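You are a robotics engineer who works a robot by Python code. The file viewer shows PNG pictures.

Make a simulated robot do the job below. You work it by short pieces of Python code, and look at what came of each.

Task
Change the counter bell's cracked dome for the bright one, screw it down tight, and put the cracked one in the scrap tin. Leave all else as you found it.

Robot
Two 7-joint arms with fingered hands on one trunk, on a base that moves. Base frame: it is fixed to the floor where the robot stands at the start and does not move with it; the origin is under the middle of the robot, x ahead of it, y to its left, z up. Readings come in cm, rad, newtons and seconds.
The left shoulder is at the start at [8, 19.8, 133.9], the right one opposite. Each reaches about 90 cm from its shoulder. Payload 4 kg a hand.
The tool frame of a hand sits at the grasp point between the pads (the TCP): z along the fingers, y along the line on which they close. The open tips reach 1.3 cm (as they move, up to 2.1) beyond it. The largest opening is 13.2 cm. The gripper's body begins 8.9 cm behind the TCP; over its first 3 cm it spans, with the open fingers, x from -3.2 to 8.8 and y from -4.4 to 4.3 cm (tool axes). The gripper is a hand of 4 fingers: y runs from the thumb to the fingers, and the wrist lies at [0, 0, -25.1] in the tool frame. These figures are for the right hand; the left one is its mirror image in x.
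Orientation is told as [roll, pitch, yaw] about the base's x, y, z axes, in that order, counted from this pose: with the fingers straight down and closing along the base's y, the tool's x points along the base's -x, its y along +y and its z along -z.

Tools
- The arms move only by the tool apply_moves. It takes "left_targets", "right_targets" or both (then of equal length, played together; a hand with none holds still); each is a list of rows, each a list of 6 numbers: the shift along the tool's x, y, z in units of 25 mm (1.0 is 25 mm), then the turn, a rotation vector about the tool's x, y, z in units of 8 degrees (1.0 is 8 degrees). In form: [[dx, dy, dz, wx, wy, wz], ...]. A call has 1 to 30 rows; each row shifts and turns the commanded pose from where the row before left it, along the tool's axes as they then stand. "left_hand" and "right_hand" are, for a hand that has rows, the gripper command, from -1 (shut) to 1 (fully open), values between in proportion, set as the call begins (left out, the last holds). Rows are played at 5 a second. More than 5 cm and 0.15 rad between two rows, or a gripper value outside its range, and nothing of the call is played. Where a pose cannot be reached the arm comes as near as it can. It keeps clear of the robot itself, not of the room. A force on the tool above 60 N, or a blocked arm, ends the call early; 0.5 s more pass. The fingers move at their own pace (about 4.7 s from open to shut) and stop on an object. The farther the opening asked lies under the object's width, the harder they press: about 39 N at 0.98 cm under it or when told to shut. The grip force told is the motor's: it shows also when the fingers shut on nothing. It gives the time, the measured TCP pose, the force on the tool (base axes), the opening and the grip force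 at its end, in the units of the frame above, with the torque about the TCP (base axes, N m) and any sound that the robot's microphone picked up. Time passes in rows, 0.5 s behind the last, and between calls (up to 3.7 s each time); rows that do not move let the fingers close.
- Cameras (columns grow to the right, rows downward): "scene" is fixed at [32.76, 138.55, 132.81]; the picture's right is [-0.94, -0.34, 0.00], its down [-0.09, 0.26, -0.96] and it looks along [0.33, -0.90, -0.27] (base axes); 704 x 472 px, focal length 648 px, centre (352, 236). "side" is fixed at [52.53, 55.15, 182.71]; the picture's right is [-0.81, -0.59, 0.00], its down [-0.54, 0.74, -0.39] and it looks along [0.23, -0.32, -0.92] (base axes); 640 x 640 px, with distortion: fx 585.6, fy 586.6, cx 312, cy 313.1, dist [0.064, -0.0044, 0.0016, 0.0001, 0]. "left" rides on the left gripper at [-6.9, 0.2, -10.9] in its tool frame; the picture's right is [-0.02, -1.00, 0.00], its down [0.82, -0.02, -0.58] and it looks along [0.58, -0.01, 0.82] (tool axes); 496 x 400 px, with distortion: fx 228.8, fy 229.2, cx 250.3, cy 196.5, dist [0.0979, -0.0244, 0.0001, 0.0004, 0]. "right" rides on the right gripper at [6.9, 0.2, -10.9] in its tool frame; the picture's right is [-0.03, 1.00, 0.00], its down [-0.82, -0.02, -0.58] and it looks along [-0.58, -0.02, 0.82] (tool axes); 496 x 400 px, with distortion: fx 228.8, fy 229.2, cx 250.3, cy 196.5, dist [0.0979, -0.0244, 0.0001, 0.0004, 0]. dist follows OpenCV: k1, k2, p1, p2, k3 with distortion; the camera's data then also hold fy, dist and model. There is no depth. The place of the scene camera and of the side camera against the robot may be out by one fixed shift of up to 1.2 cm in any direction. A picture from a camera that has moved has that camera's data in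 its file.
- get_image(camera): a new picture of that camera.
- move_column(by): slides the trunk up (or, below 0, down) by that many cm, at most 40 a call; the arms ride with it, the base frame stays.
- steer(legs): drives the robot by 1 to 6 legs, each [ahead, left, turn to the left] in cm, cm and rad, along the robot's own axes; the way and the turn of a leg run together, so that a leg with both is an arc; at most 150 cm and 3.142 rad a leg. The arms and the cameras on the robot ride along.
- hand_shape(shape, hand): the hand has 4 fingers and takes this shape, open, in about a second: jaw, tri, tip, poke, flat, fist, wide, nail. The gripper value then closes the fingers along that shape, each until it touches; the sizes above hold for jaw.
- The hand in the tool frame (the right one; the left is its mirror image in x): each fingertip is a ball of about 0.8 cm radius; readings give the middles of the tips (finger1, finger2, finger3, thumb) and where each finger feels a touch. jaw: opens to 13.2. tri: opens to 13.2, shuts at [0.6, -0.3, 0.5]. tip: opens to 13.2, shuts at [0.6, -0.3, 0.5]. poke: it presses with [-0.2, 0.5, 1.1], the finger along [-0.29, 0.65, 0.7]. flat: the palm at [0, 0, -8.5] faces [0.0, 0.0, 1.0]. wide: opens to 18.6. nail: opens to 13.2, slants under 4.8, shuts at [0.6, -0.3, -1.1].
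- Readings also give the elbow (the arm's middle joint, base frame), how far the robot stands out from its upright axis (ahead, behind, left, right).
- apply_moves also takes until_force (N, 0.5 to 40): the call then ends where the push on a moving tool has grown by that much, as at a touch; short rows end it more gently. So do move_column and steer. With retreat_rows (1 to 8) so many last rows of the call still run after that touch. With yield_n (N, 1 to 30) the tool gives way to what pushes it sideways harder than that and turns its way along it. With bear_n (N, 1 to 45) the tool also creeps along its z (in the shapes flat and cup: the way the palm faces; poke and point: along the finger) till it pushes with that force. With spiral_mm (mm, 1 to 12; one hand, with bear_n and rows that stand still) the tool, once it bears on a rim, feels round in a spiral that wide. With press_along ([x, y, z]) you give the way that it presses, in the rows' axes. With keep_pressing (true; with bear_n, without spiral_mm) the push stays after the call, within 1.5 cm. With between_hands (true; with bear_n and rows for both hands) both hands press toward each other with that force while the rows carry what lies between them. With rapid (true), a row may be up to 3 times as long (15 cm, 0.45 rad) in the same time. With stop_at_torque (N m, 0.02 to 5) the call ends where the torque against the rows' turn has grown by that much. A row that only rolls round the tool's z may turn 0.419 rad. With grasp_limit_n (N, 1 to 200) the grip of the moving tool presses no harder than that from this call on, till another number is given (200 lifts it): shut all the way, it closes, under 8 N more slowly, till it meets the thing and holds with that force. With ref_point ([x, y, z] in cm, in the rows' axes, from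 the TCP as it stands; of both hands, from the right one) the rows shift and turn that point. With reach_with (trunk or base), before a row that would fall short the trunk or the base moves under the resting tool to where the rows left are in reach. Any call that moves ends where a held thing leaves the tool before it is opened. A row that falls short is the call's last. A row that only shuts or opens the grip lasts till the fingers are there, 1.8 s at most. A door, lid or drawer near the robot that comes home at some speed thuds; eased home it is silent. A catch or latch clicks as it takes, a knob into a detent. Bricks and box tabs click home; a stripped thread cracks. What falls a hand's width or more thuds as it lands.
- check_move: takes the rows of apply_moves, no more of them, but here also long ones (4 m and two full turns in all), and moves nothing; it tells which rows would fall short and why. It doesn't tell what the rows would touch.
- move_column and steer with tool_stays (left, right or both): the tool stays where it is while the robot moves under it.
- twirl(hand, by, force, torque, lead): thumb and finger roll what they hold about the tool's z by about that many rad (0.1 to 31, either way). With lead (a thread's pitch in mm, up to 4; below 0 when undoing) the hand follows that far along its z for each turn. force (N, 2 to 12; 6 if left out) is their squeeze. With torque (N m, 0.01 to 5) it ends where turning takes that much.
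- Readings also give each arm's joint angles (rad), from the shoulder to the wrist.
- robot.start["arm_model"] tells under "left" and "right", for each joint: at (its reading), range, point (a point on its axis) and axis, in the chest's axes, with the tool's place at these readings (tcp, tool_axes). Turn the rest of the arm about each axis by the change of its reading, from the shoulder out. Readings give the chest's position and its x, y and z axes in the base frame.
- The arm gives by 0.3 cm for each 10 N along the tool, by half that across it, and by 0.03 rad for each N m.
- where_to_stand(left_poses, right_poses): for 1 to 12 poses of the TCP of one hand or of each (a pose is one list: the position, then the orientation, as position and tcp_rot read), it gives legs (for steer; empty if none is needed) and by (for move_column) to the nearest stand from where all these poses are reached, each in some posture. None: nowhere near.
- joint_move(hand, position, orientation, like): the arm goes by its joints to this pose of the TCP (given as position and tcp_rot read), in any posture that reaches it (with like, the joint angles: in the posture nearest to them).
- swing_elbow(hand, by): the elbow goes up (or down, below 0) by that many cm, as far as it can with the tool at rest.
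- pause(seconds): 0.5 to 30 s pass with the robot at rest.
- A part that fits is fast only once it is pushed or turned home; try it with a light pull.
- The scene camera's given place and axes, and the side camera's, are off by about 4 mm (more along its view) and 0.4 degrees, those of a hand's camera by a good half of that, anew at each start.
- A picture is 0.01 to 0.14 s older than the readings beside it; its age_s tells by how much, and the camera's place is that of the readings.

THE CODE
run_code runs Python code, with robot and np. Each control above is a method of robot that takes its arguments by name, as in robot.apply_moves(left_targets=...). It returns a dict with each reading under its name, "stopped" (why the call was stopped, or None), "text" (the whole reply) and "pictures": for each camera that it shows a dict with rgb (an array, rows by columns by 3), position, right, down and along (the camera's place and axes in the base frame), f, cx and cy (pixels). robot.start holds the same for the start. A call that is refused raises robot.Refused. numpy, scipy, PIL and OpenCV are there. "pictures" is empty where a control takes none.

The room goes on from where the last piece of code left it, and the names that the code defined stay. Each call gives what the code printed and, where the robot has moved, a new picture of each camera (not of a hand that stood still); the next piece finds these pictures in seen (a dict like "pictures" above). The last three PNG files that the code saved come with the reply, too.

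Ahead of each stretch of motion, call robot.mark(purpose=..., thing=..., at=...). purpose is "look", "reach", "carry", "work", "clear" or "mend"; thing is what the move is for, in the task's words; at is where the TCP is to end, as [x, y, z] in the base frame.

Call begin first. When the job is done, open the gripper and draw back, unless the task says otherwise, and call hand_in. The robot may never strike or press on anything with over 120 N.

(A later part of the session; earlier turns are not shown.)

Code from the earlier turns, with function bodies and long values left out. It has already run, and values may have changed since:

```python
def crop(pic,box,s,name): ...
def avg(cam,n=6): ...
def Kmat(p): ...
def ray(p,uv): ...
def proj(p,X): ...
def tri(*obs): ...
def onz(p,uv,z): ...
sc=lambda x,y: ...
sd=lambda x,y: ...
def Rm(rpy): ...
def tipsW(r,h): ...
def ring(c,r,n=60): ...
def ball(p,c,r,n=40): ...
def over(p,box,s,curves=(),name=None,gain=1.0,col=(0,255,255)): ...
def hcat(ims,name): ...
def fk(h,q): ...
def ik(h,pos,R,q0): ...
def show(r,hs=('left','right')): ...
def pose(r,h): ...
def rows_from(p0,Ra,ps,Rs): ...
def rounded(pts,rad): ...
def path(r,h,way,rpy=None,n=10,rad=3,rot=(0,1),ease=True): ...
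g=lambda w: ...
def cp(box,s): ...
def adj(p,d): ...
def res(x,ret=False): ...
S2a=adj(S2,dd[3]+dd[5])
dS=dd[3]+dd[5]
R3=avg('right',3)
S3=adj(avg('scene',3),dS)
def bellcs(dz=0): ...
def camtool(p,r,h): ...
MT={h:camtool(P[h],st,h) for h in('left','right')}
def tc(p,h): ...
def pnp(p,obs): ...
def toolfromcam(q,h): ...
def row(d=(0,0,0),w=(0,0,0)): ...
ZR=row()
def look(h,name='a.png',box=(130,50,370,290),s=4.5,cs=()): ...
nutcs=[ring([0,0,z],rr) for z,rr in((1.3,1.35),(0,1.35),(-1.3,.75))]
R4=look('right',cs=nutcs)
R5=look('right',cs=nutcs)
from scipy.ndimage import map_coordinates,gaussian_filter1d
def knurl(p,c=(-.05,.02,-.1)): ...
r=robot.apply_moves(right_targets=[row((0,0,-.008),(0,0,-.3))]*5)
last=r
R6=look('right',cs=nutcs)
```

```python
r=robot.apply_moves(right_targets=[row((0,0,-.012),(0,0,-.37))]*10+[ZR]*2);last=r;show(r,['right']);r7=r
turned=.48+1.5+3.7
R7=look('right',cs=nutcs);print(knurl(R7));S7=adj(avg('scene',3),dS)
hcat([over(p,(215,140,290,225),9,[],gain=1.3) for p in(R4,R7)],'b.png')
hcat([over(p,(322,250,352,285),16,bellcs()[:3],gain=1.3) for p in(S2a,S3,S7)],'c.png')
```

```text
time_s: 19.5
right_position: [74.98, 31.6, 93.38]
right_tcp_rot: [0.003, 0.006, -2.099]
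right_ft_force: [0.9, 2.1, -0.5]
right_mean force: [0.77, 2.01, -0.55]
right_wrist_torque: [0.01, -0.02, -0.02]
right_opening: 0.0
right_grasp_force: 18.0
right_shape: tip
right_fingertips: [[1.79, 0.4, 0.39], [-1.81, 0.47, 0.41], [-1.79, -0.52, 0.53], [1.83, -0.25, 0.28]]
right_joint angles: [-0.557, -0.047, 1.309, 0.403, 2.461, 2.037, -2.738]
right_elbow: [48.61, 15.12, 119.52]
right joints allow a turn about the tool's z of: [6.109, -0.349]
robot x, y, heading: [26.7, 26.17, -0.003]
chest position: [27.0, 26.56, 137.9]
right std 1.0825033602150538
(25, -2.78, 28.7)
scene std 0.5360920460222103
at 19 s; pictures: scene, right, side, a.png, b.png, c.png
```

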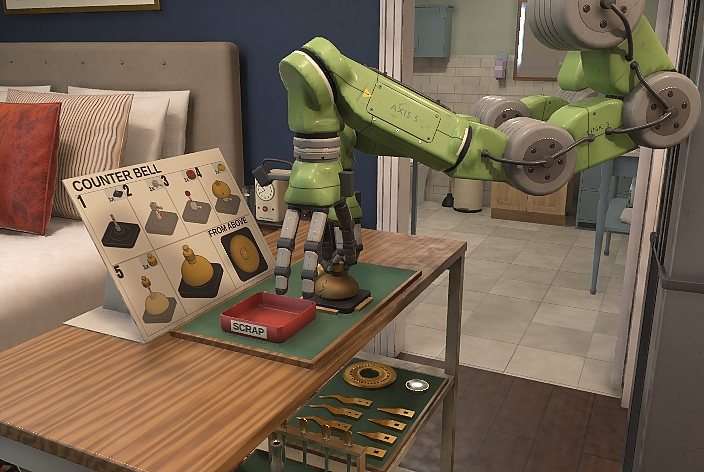

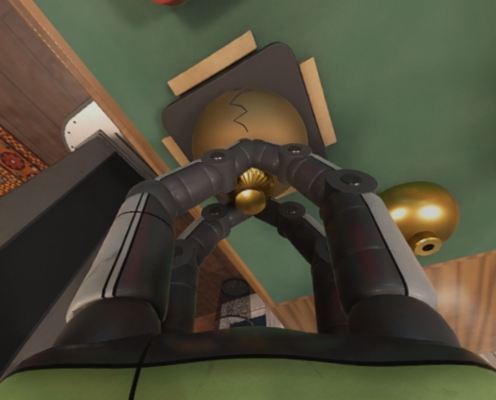

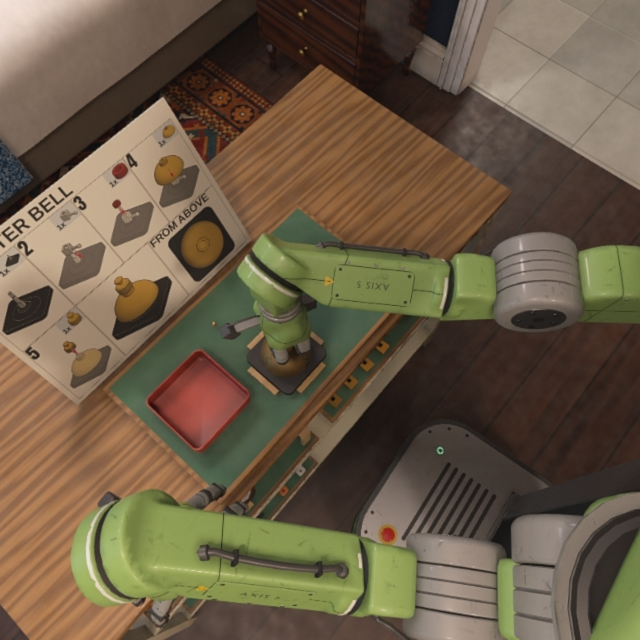

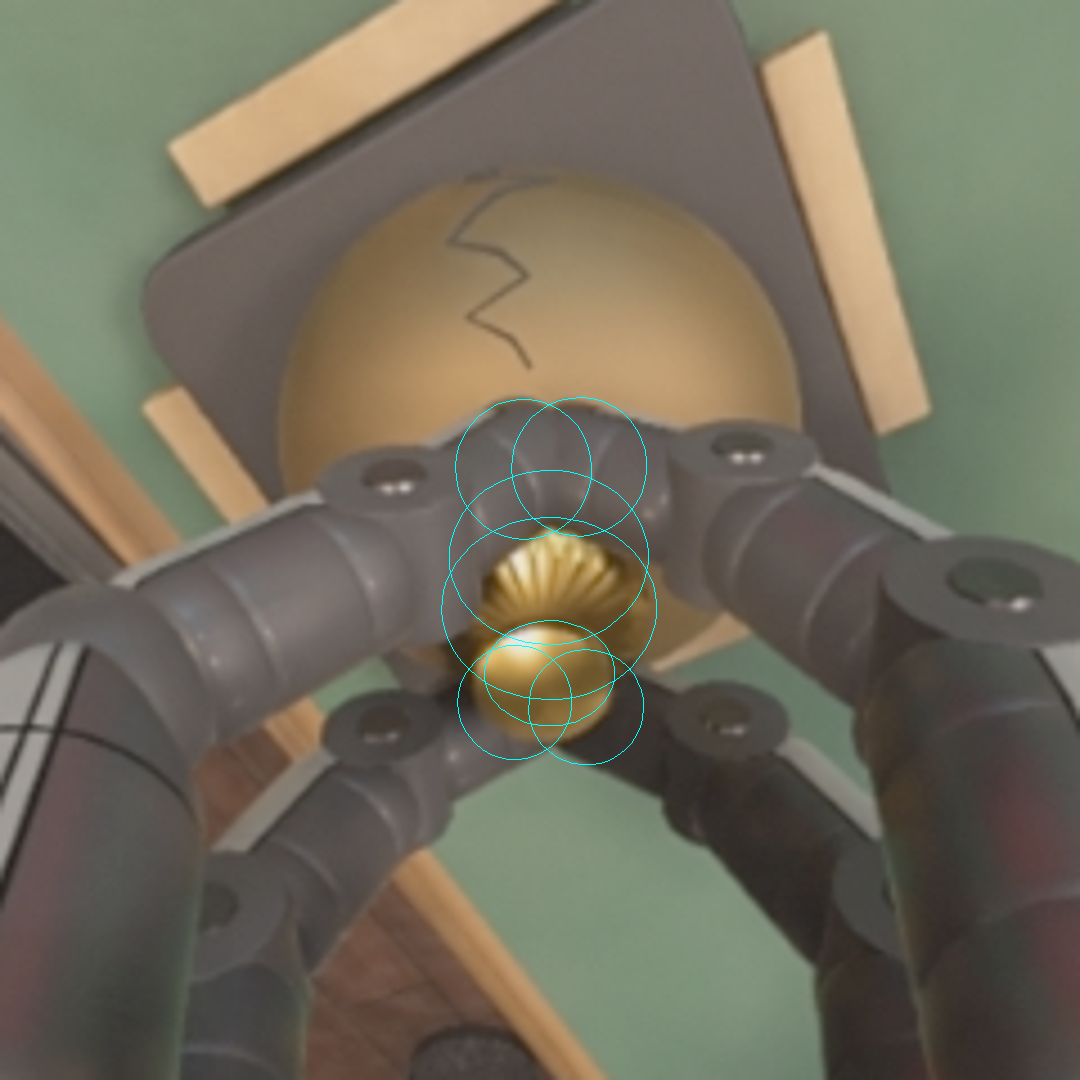

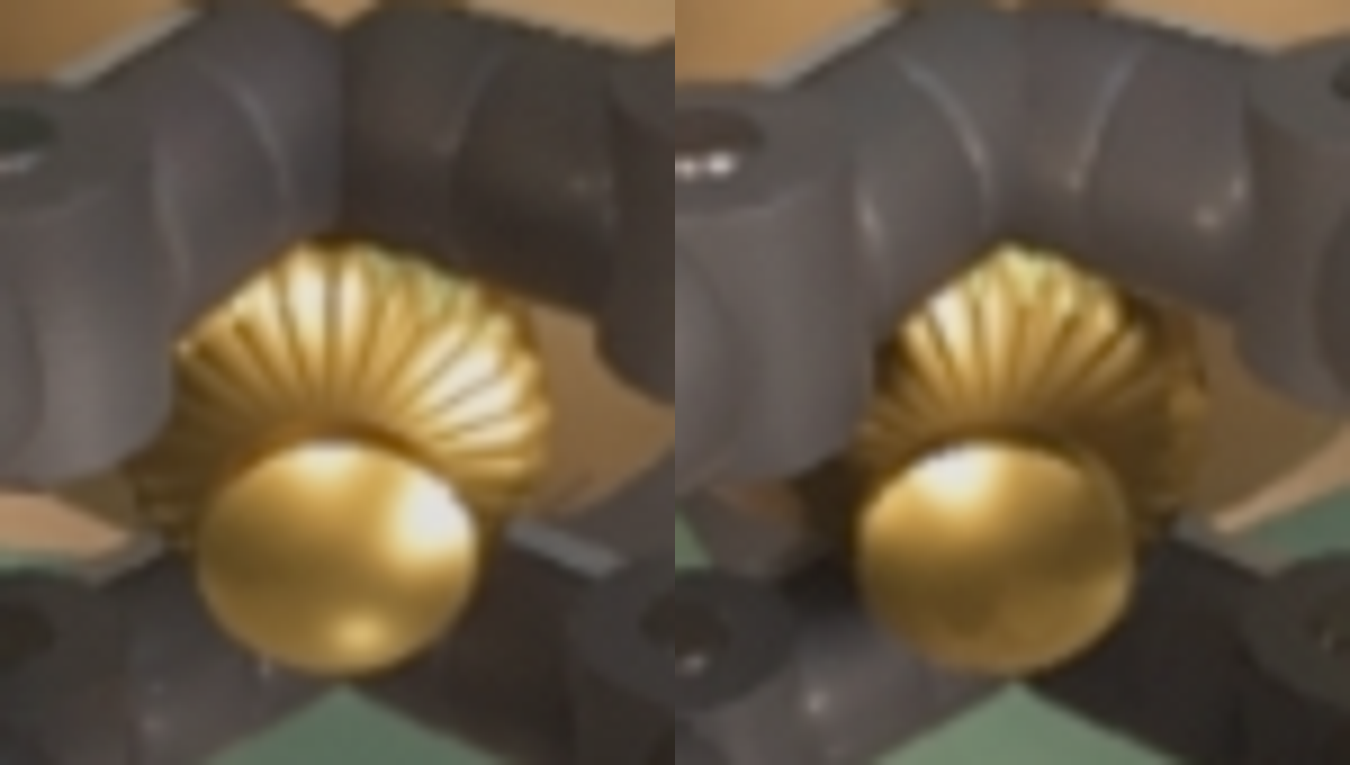

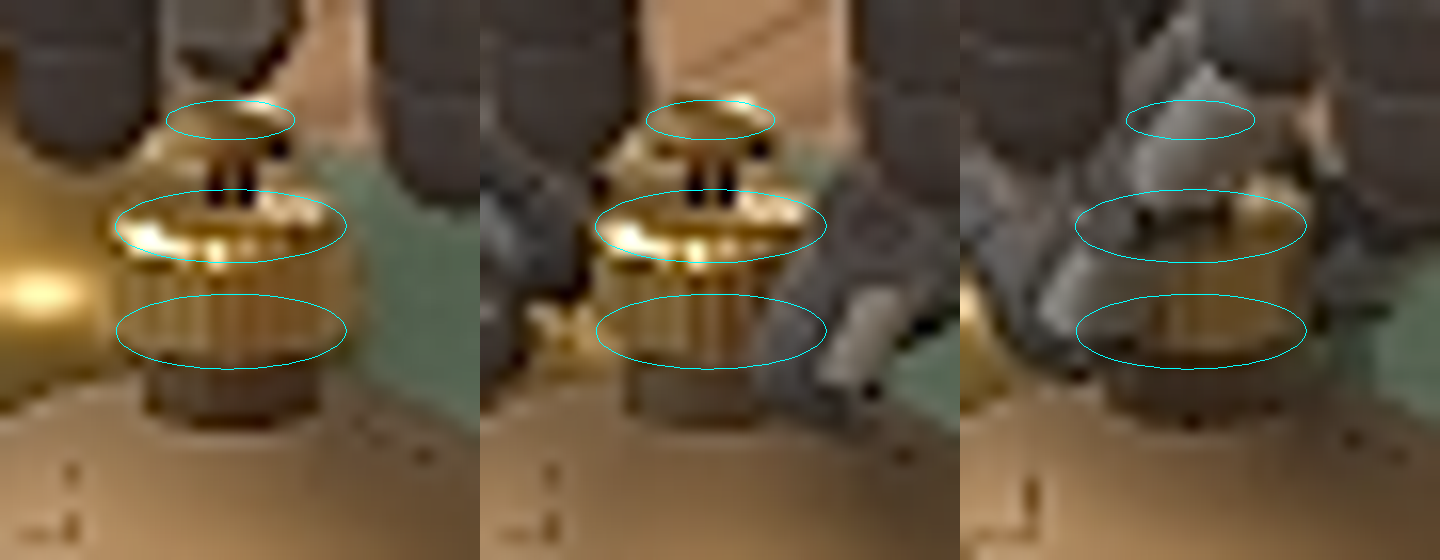

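```python
r=robot.apply_moves(right_targets=[row((0,0,-.06))]*2+[ZR]*3);last=r;show(r,['right'])
S8=adj(avg('scene',3),dS);R8=avg('right',2)
hcat([over(p,(322,250,352,285),16,bellcs()[:3],gain=1.3) for p in(S2a,S7,S8)],'c.png')
hcat([over(p,(215,140,290,225),9,[],gain=1.3) for p in(R7,R8)],'b.png')
```

```text
time_s: 20.6
right_position: [74.97, 31.6, 93.43]
right_tcp_rot: [0.0, 0.005, -2.103]
right_ft_force: [2.5, 2.8, -0.6]
right_mean force: [1.9, 2.84, -1.61]
right_wrist_torque: [-0.01, 0.0, -0.02]
right_opening: 0.0
right_grasp_force: 17.9
right_shape: tip
right_fingertips: [[1.79, 0.4, 0.39], [-1.81, 0.47, 0.41], [-1.79, -0.52, 0.53], [1.88, -0.37, 0.37]]
right_joint angles: [-0.557, -0.049, 1.311, 0.405, 2.459, 2.039, -2.738]
right_elbow: [48.56, 14.96, 119.44]
right joints allow a turn about the tool's z of: [6.109, -0.349]
robot x, y, heading: [26.69, 26.17, -0.003]
chest position: [27.03, 26.58, 137.9]
scene std 0.5361970877117075
right std 1.9448907930107526
at 21 s; pictures: scene, side, c.png, b.png
```

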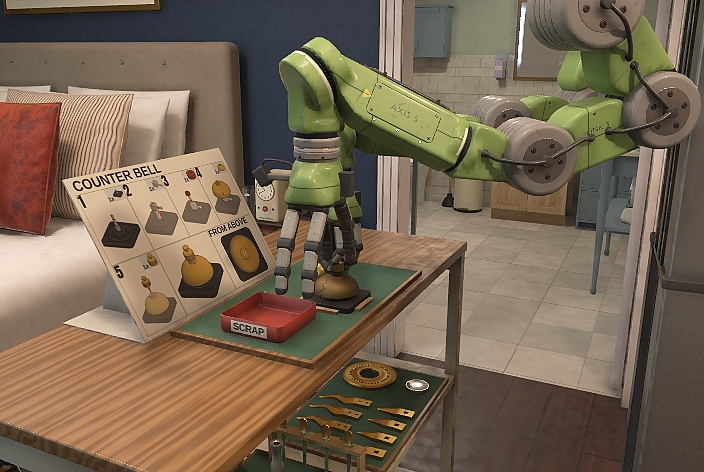

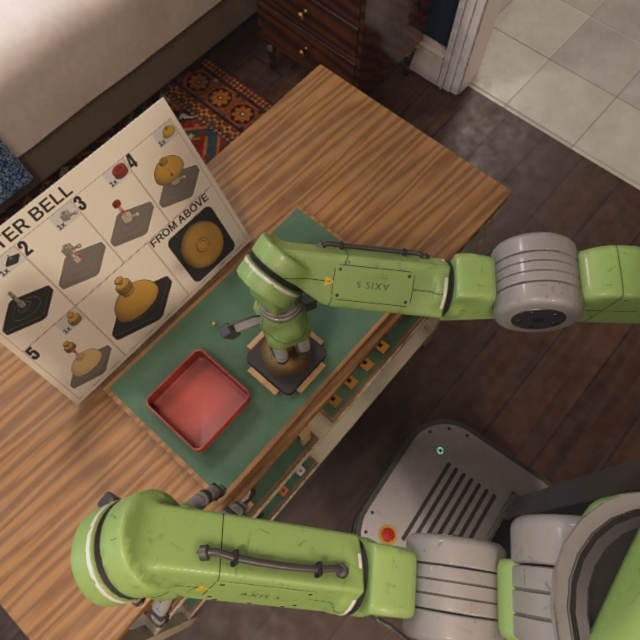

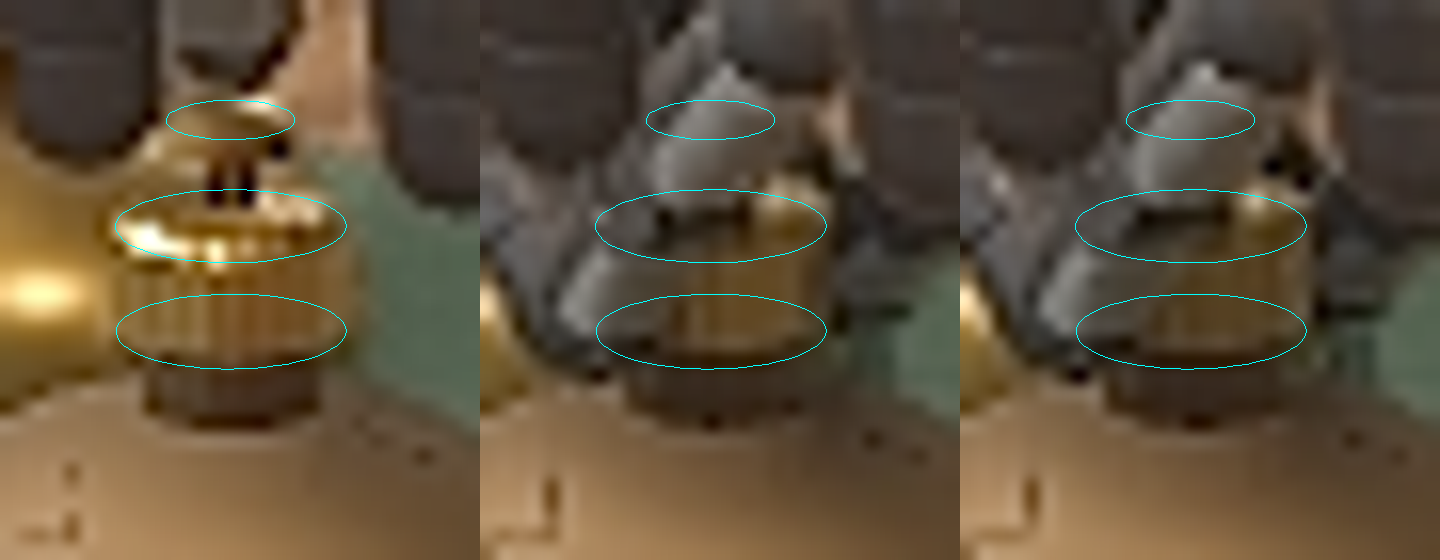

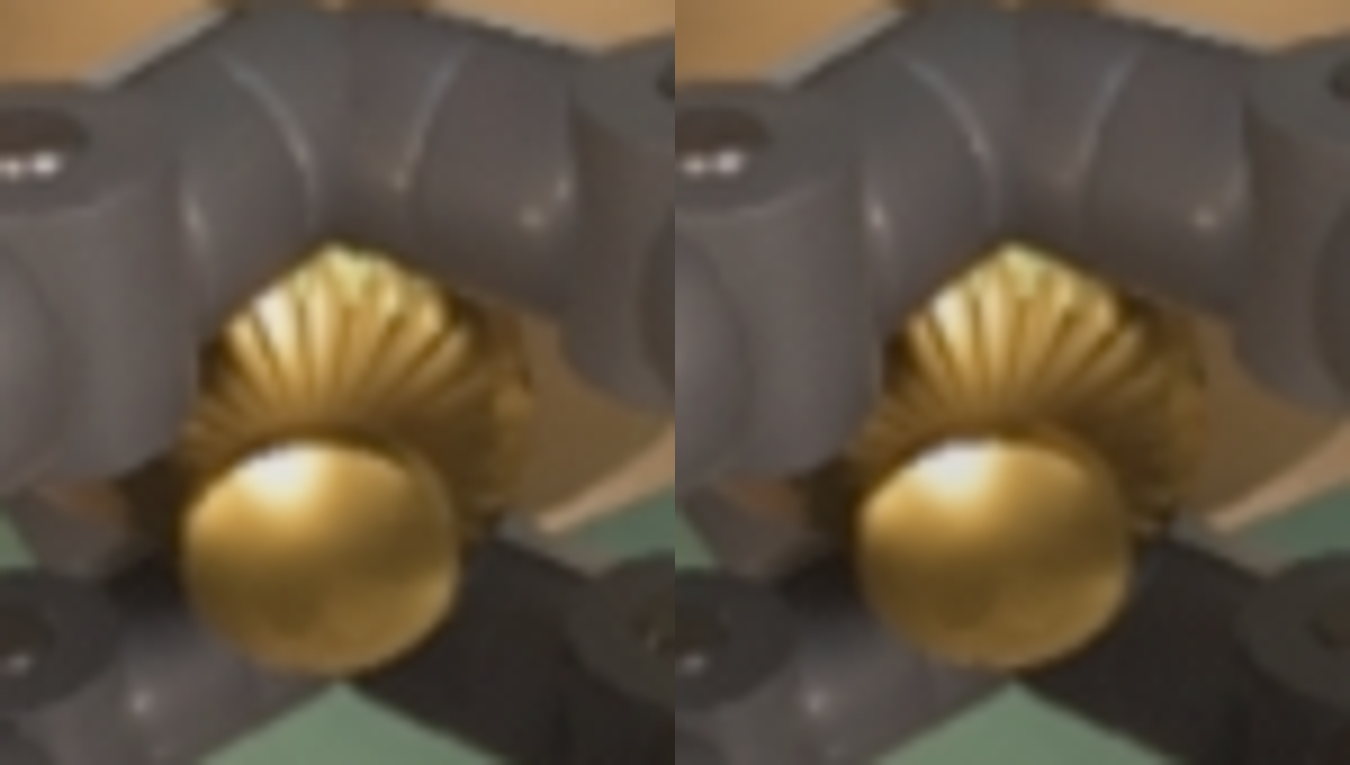

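```python
def wshift(h,d): return pose(last,h)[1].T@np.array(d,float)
robot.mark(purpose='work',thing="the counter bell's cap nut",at=[75.25,31.75,93.5])
r=robot.apply_moves(right_targets=[row(wshift('right',(.03,.05,-.1)))]+[ZR]*4+[row(w=(0,0,5.7/14))]*14,right_hand=g(2.4));last=r;show(r,['right'])
S9=adj(avg('scene',3),dS);R9=look('right',cs=nutcs)
hcat([over(p,(322,250,352,285),16,bellcs()[:3],gain=1.3) for p in(S2a,S3,S9)],'c.png')
hcat([over(p,(215,140,290,225),9,[],gain=1.3) for p in(R3,R9)],'b.png')
```

```text
time_s: 24.9
right_position: [74.93, 31.62, 93.42]
right_tcp_rot: [0.0, -0.002, -1.518]
right_ft_force: [0.3, 0.0, -0.4]
right_wrist_torque: [-0.03, -0.03, 0.01]
right_opening: 2.45
right_grasp_force: 0.1
right_shape: tip
right_fingertips: [[1.83, 2.12, 0.45], [-1.77, 2.02, 0.53], [-1.77, -2.01, 0.58], [1.91, -2.03, 0.43]]
right_joint angles: [-0.559, 0.202, 0.536, 1.19, 2.157, 2.498, 2.663]
right_elbow: [49.67, 15.82, 111.5]
right joints allow a turn about the tool's z of: [0.349, -5.934]
robot x, y, heading: [26.69, 26.17, -0.003]
chest position: [26.91, 26.4, 137.88]
scene std 0.5356976272068287
right std 0.58203125
at 25 s; pictures: scene, right, side, a.png, c.png, b.png
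```

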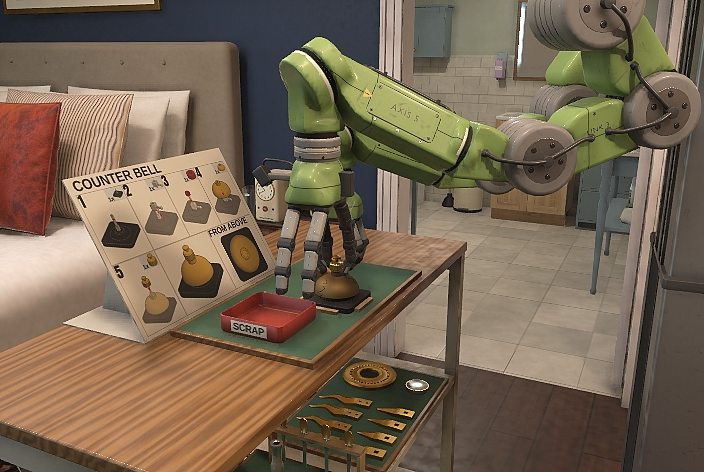

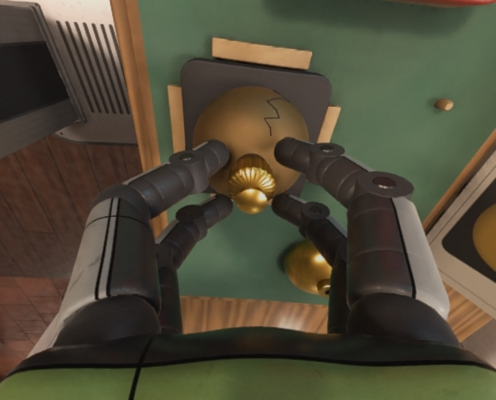

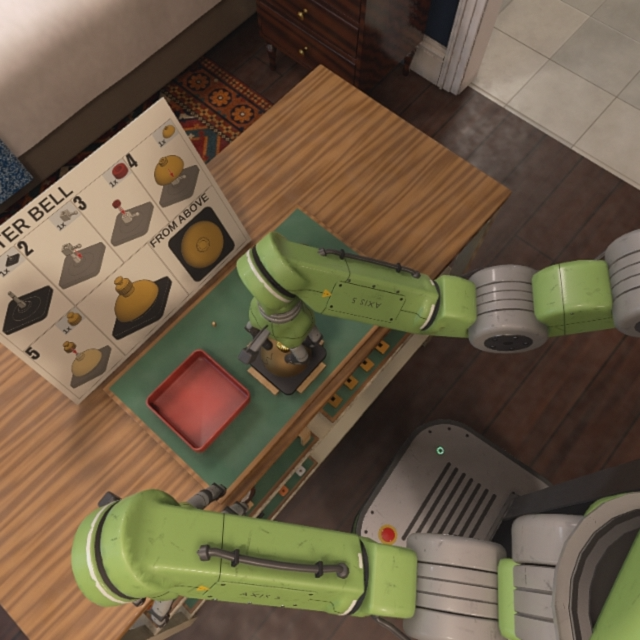

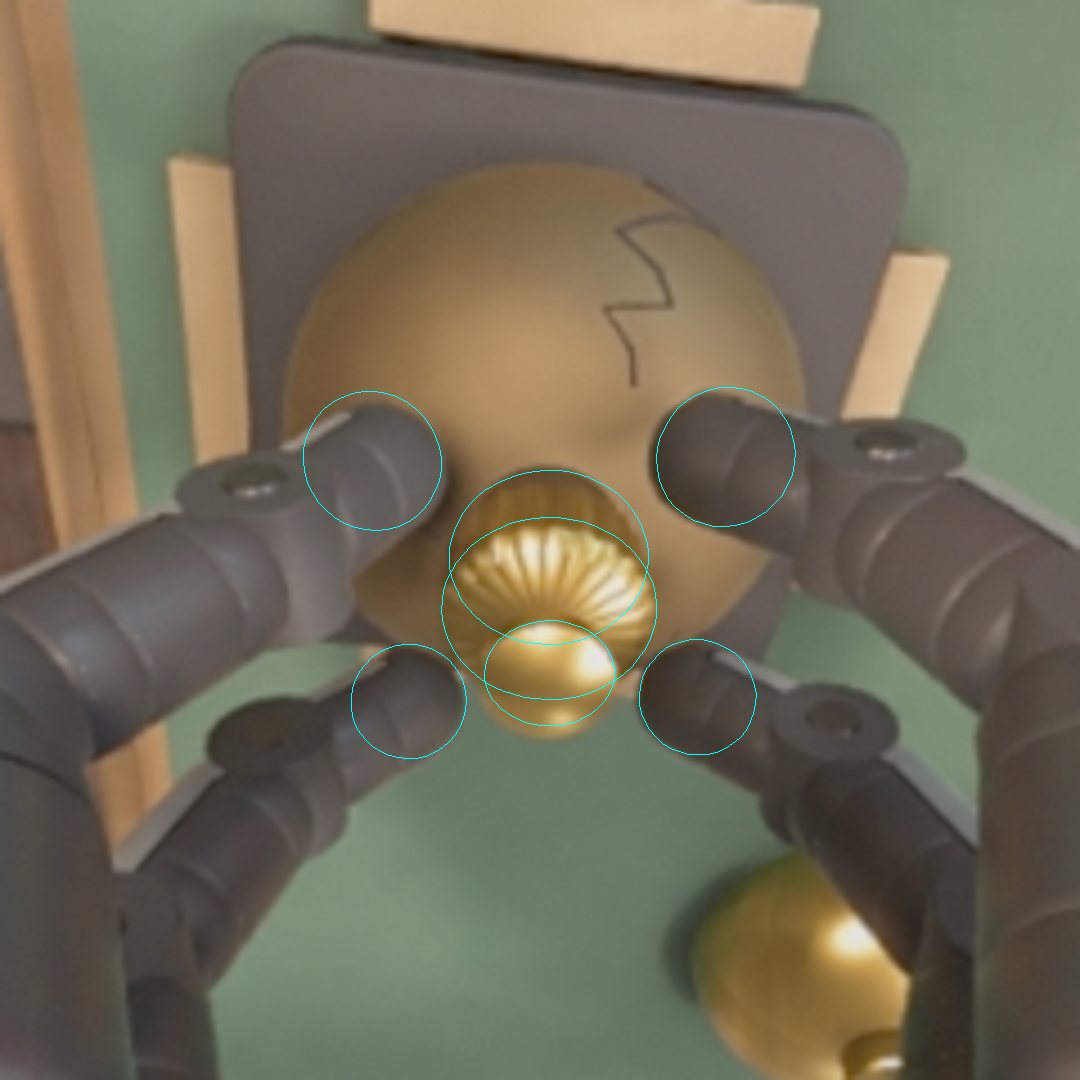

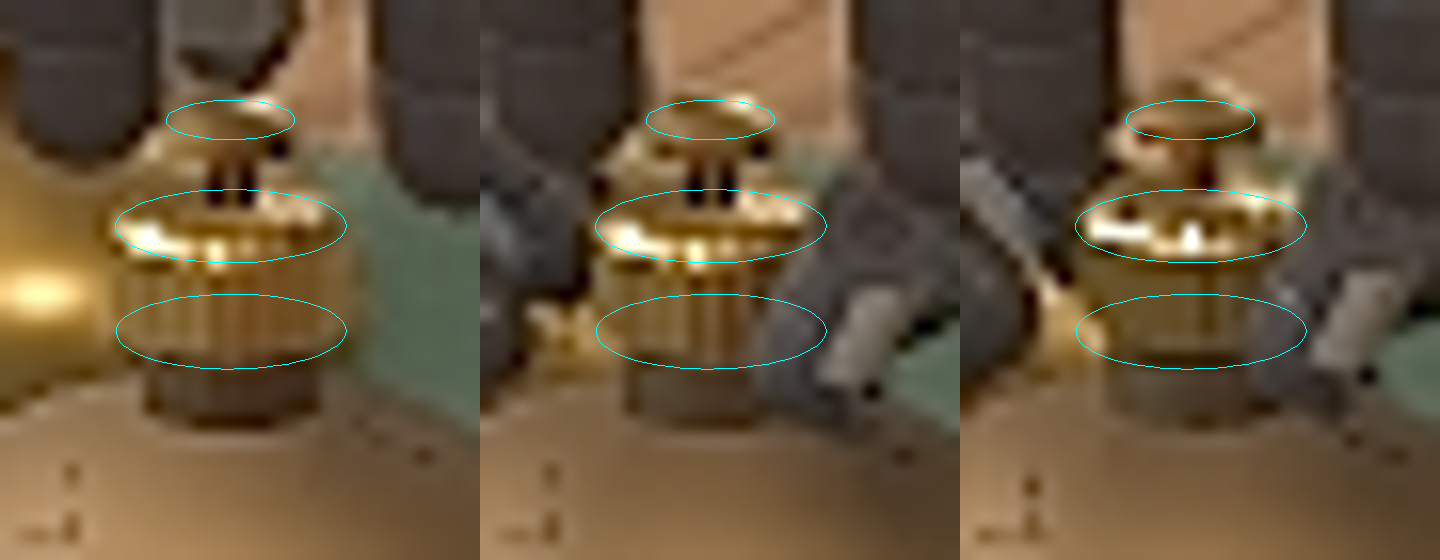

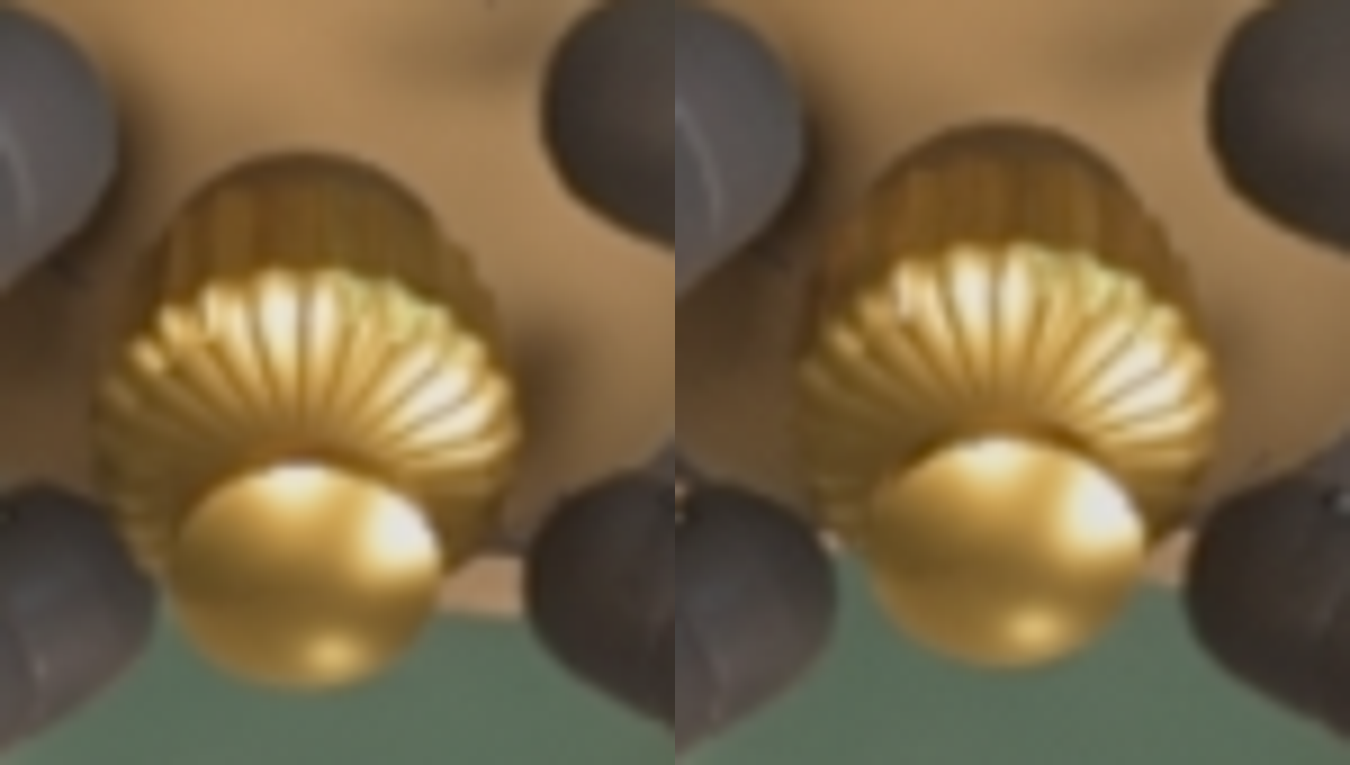

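```python
def undo(rise=.2,pull=.1):
    global last,turned
    r=robot.apply_moves(right_targets=[ZR]*6+[row((0,0,-rise/15),(0,0,-5.7/15))]*15+[row((0,0,-pull))]+[ZR]*3,right_hand=-1,grasp_limit_n=18)
    last=r;turned+=5.7;show(r,['right']);return r
r10=undo()
S10=adj(avg('scene',3),dS);R10=look('right',cs=nutcs)
hcat([over(p,(322,250,352,285),16,bellcs()[:3],gain=1.3) for p in(S2a,S8,S10)],'c.png')
```

```text
time_s: 31.3
right_position: [74.95, 31.63, 93.6]
right_tcp_rot: [0.003, 0.001, -2.109]
right_ft_force: [1.6, 2.3, -0.4]
right_mean force: [0.51, 1.55, -1.01]
right_wrist_torque: [0.01, -0.02, -0.02]
right_opening: 0.0
right_grasp_force: 18.3
right_shape: tip
right_fingertips: [[1.85, 0.41, 0.44], [-1.82, 0.53, 0.33], [-1.87, -0.51, 0.5], [1.92, -0.26, 0.26]]
right_joint angles: [-0.559, -0.037, 1.255, 0.478, 2.429, 2.091, -2.759]
right_elbow: [48.6, 15.08, 118.58]
right joints allow a turn about the tool's z of: [6.109, -0.349]
robot x, y, heading: [26.7, 26.17, -0.003]
chest position: [26.94, 26.44, 137.88]
scene std 0.5353315507747568
right std 0.7238121639784946
at 31 s; pictures: scene, right, side, a.png, c.png
```

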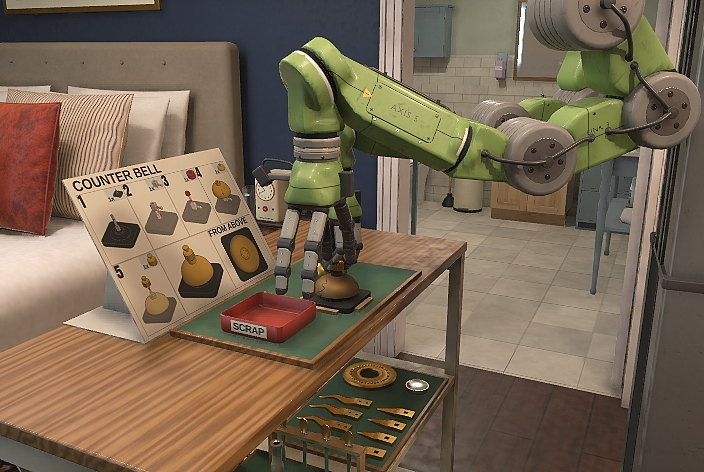

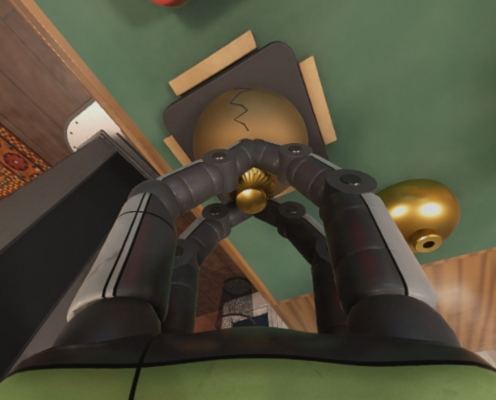

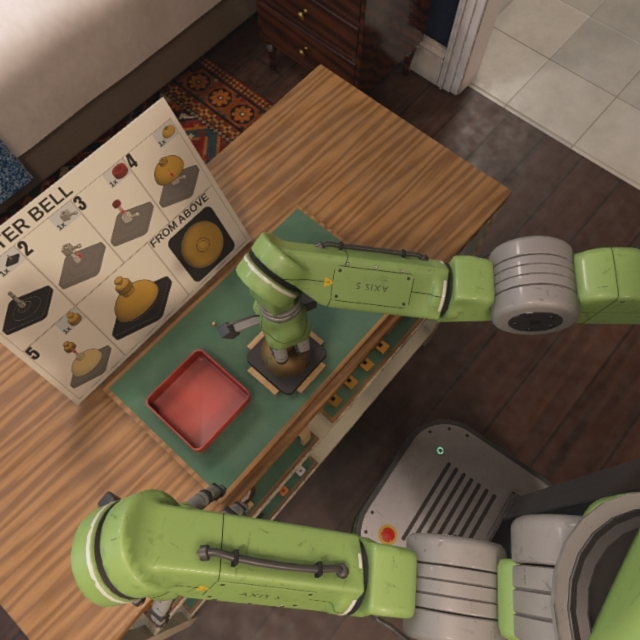

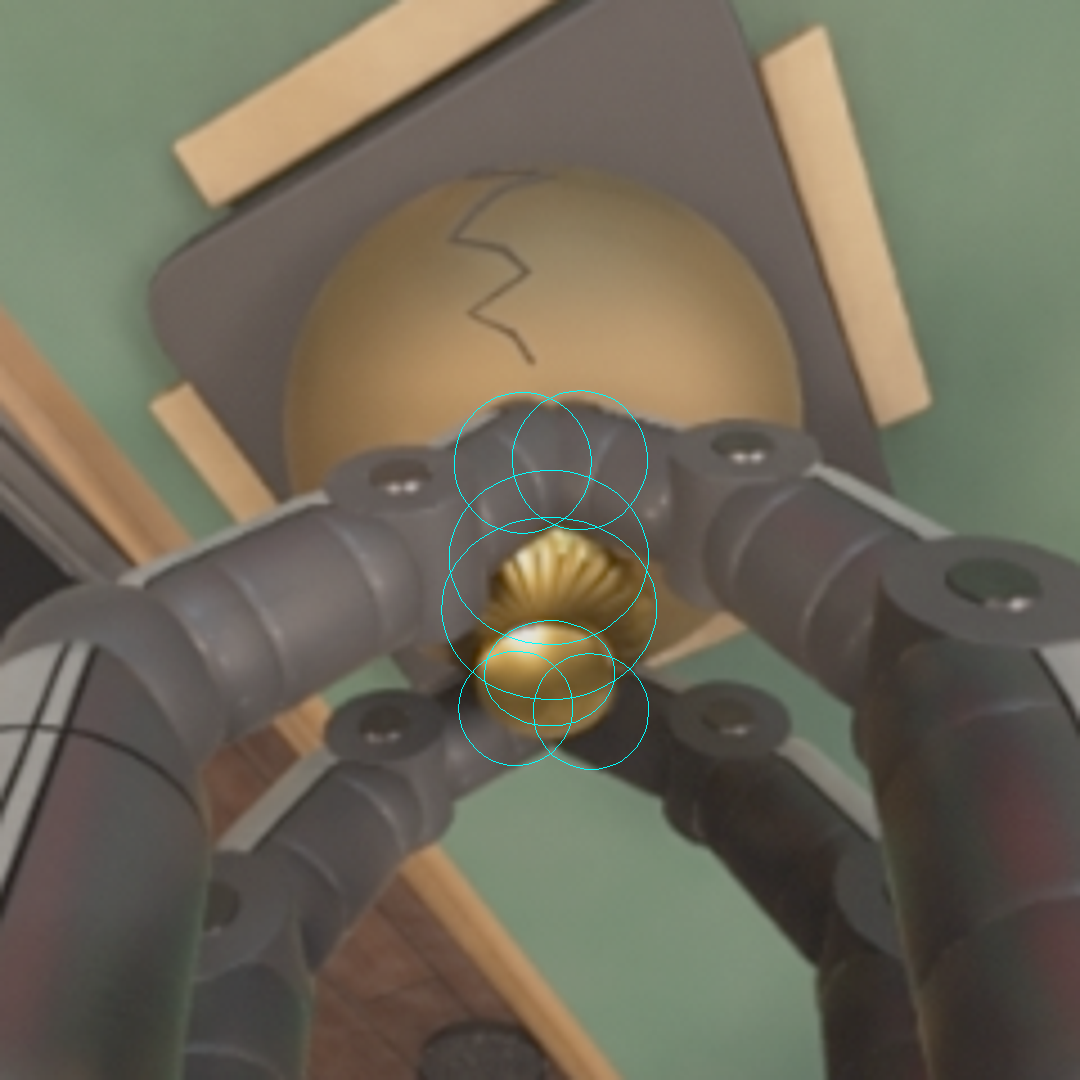

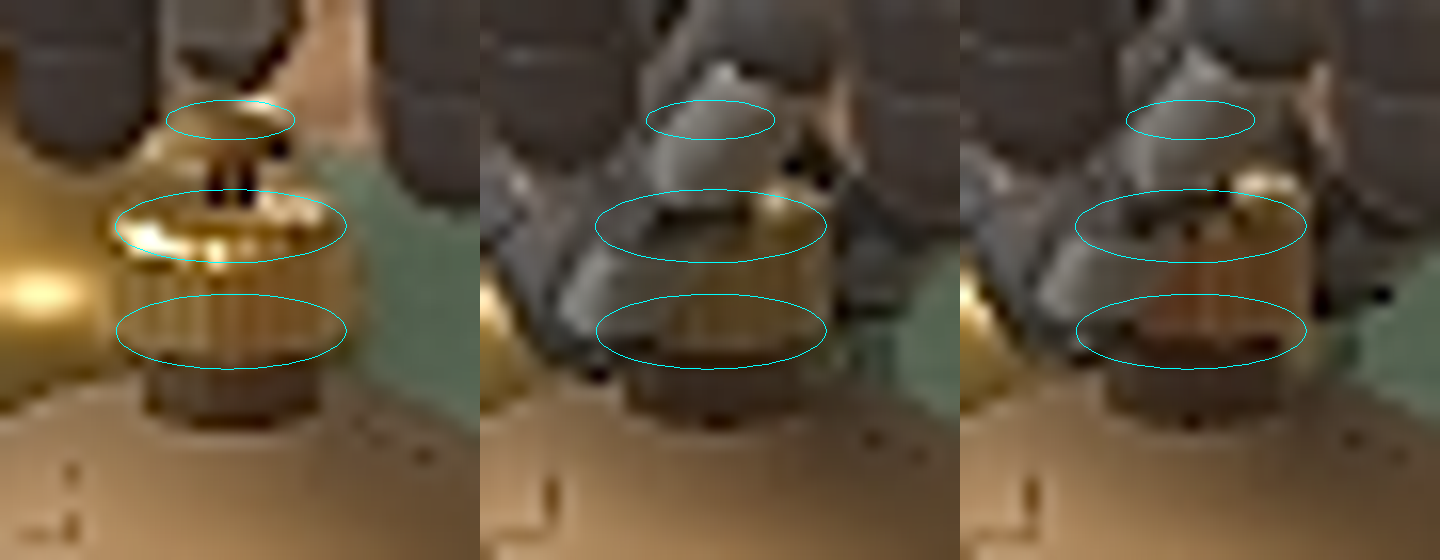

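```python
r=robot.apply_moves(right_targets=[row((0,0,-.07))]*3+[ZR]*3,until_force=3);last=r;show(r,['right'])
S11=adj(avg('scene',3),dS);R11=avg('right',2)
hcat([over(p,(322,250,352,305),16,bellcs()[:3],gain=1.3) for p in(S2a,S10,S11)],'c.png')
hcat([over(p,(215,140,290,225),9,[],gain=1.3) for p in(R10,R11)],'b.png')
```

```text
time_s: 32.5
right_position: [74.96, 31.63, 93.65]
right_tcp_rot: [0.003, -0.001, -2.109]
right_ft_force: [1.5, 2.5, -2.6]
right_wrist_torque: [-0.03, -0.01, 0.04]
right_opening: 0.0
right_grasp_force: 18.2
right_shape: tip
right_fingertips: [[1.85, 0.41, 0.44], [-1.82, 0.53, 0.33], [-1.87, -0.51, 0.5], [1.92, -0.26, 0.26]]
right_joint angles: [-0.559, -0.037, 1.255, 0.478, 2.428, 2.093, -2.759]
right_elbow: [48.46, 15.49, 118.52]
right joints allow a turn about the tool's z of: [6.109, -0.349]
robot x, y, heading: [26.69, 26.17, -0.003]
chest position: [27.05, 26.57, 137.71]
stopped in row 4 (right hand): the force on the tool changed by as much as was asked; the commanded pose now lies on the row's line, as far along as the tool got
scene std 0.5358391149716483
right std 2.7857829301075268
at 33 s; pictures: scene, side, c.png, b.png
```

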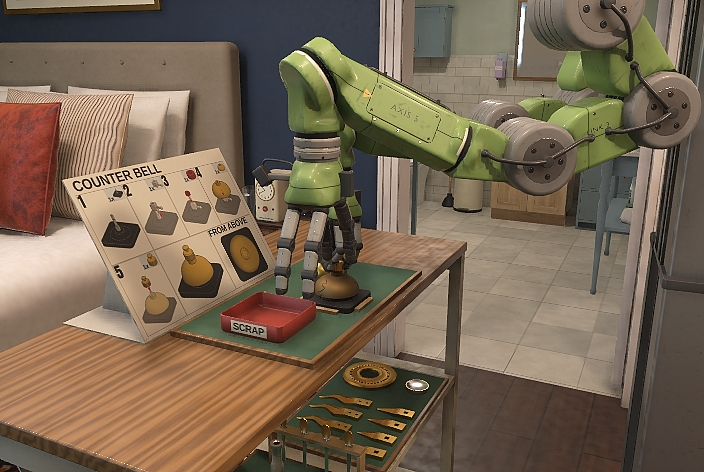

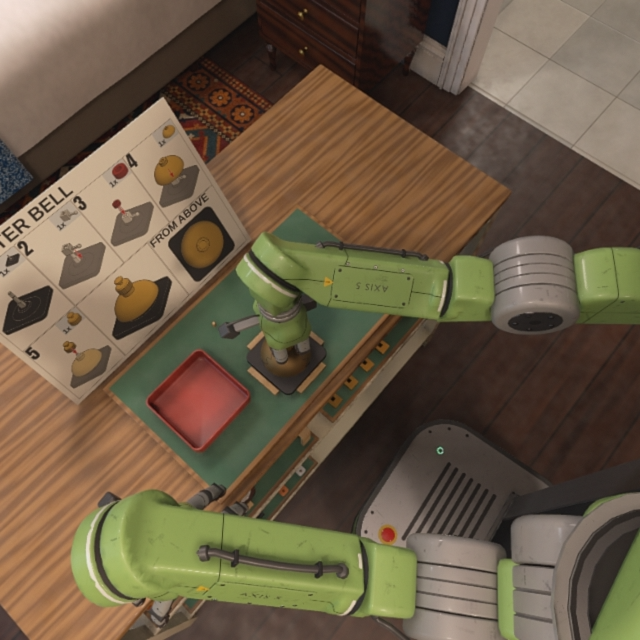

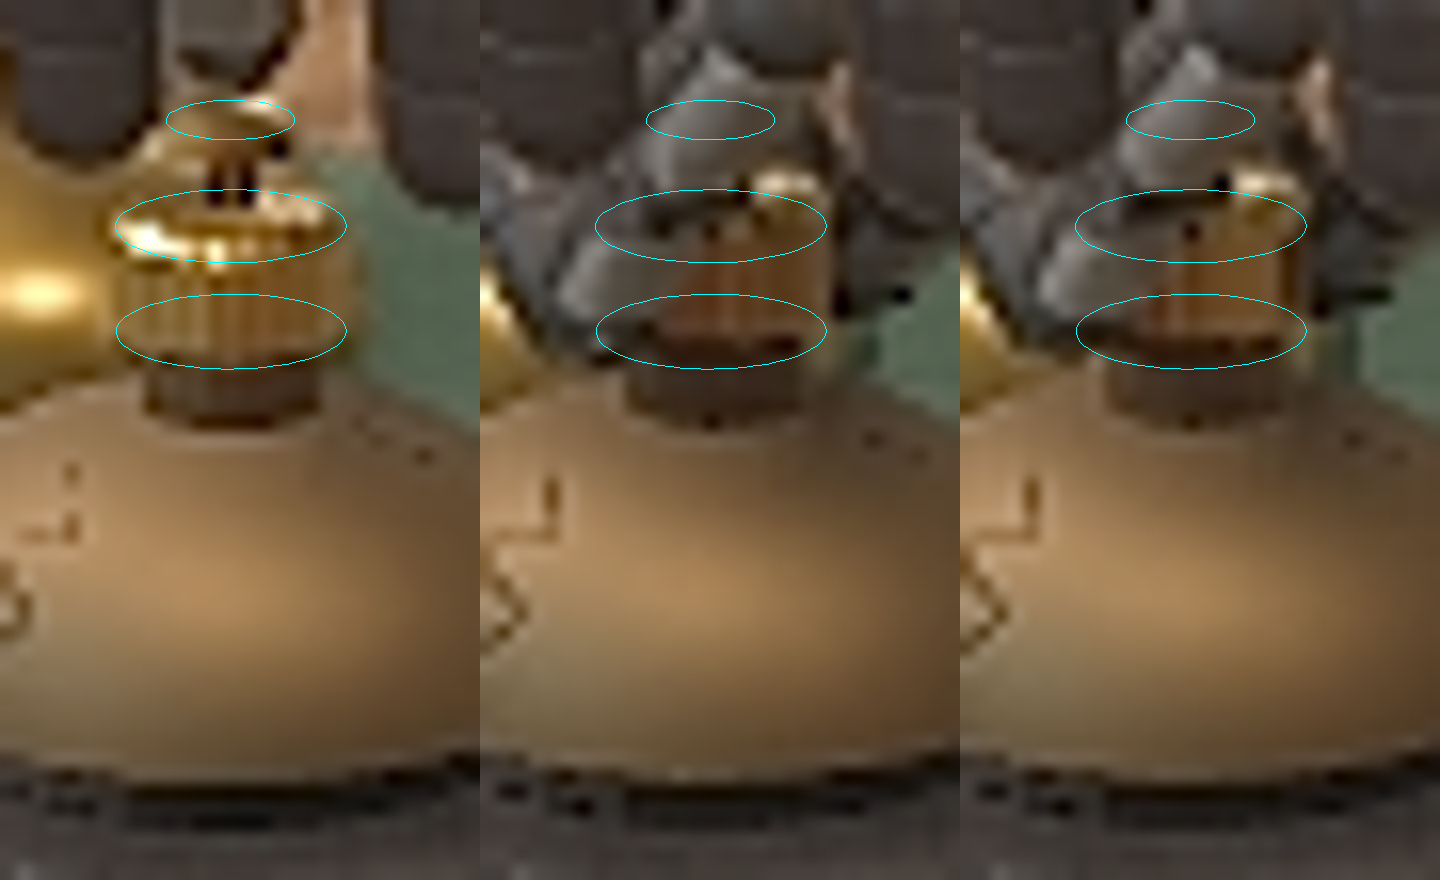

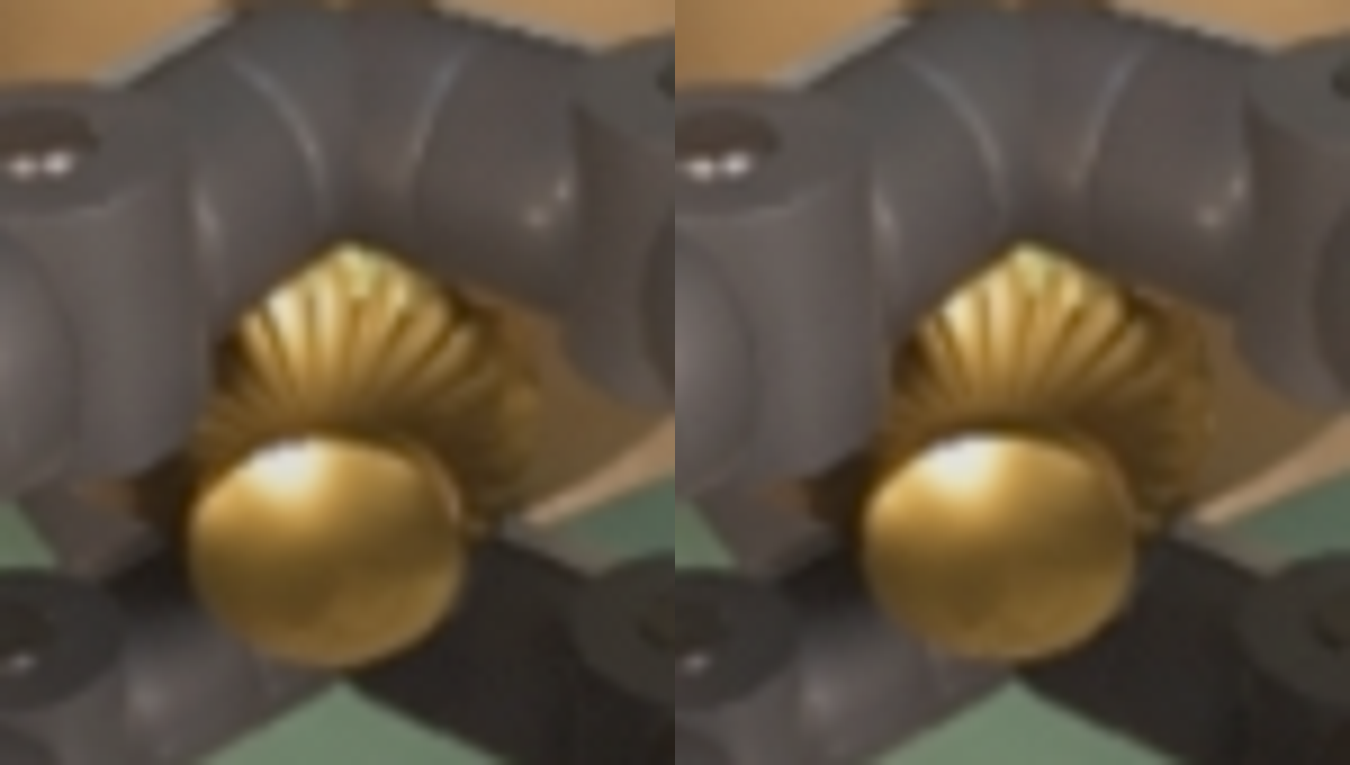

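```python
def rewind(dz,sgn=1,dxy=(0,0)):
    global last
    r=robot.apply_moves(right_targets=[row(wshift('right',(dxy[0],dxy[1],dz)))]+[ZR]*4+[row(w=(0,0,sgn*5.7/14))]*14,right_hand=g(2.4));last=r
    print('rewind',r['stopped'],r['right_position'],r['right_tcp_rot'],r['right_ft_force'],r["right joints allow a turn about the tool's z of"]);return r
r=rewind(-.27,dxy=(.01,.02))
if r['stopped'] is None:
    S12=adj(avg('scene',2),dS)
    r13=undo(.2,.24)
    S13=adj(avg('scene',3),dS);R13=look('right',cs=nutcs)
    hcat([over(p,(322,250,352,305),16,bellcs()[:3],gain=1.3) for p in(S12,S11,S13)],'c.png')
```

```text
rewind None [75.08, 31.52, 93.56] [0.002, -0.002, -1.526] [-0.2, -0.3, 0.3] [0.349, -5.934]
scene std 0.39832063350667696
time_s: 42.8
right_position: [75.01, 31.62, 93.86]
right_tcp_rot: [0.0, -0.004, -2.114]
right_ft_force: [-0.8, 1.8, -3.6]
right_mean force: [-0.91, 0.95, -3.41]
right_wrist_torque: [0.05, 0.02, -0.01]
right_opening: 0.01
right_grasp_force: 18.3
right_shape: tip
right_fingertips: [[1.8, 0.46, 0.44], [-1.77, 0.55, 0.42], [-1.76, -0.56, 0.41], [1.86, -0.2, 0.32]]
right_joint angles: [-0.557, -0.024, 1.236, 0.494, 2.417, 2.11, -2.766]
right_elbow: [48.88, 15.47, 118.51]
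right joints allow a turn about the tool's z of: [6.109, -0.349]
robot x, y, heading: [26.69, 26.17, -0.003]
chest position: [26.95, 26.42, 137.9]
scene std 0.5353673186010879
right std 3.9758543346774196
at 43 s; pictures: scene, side, a.png, c.png
```

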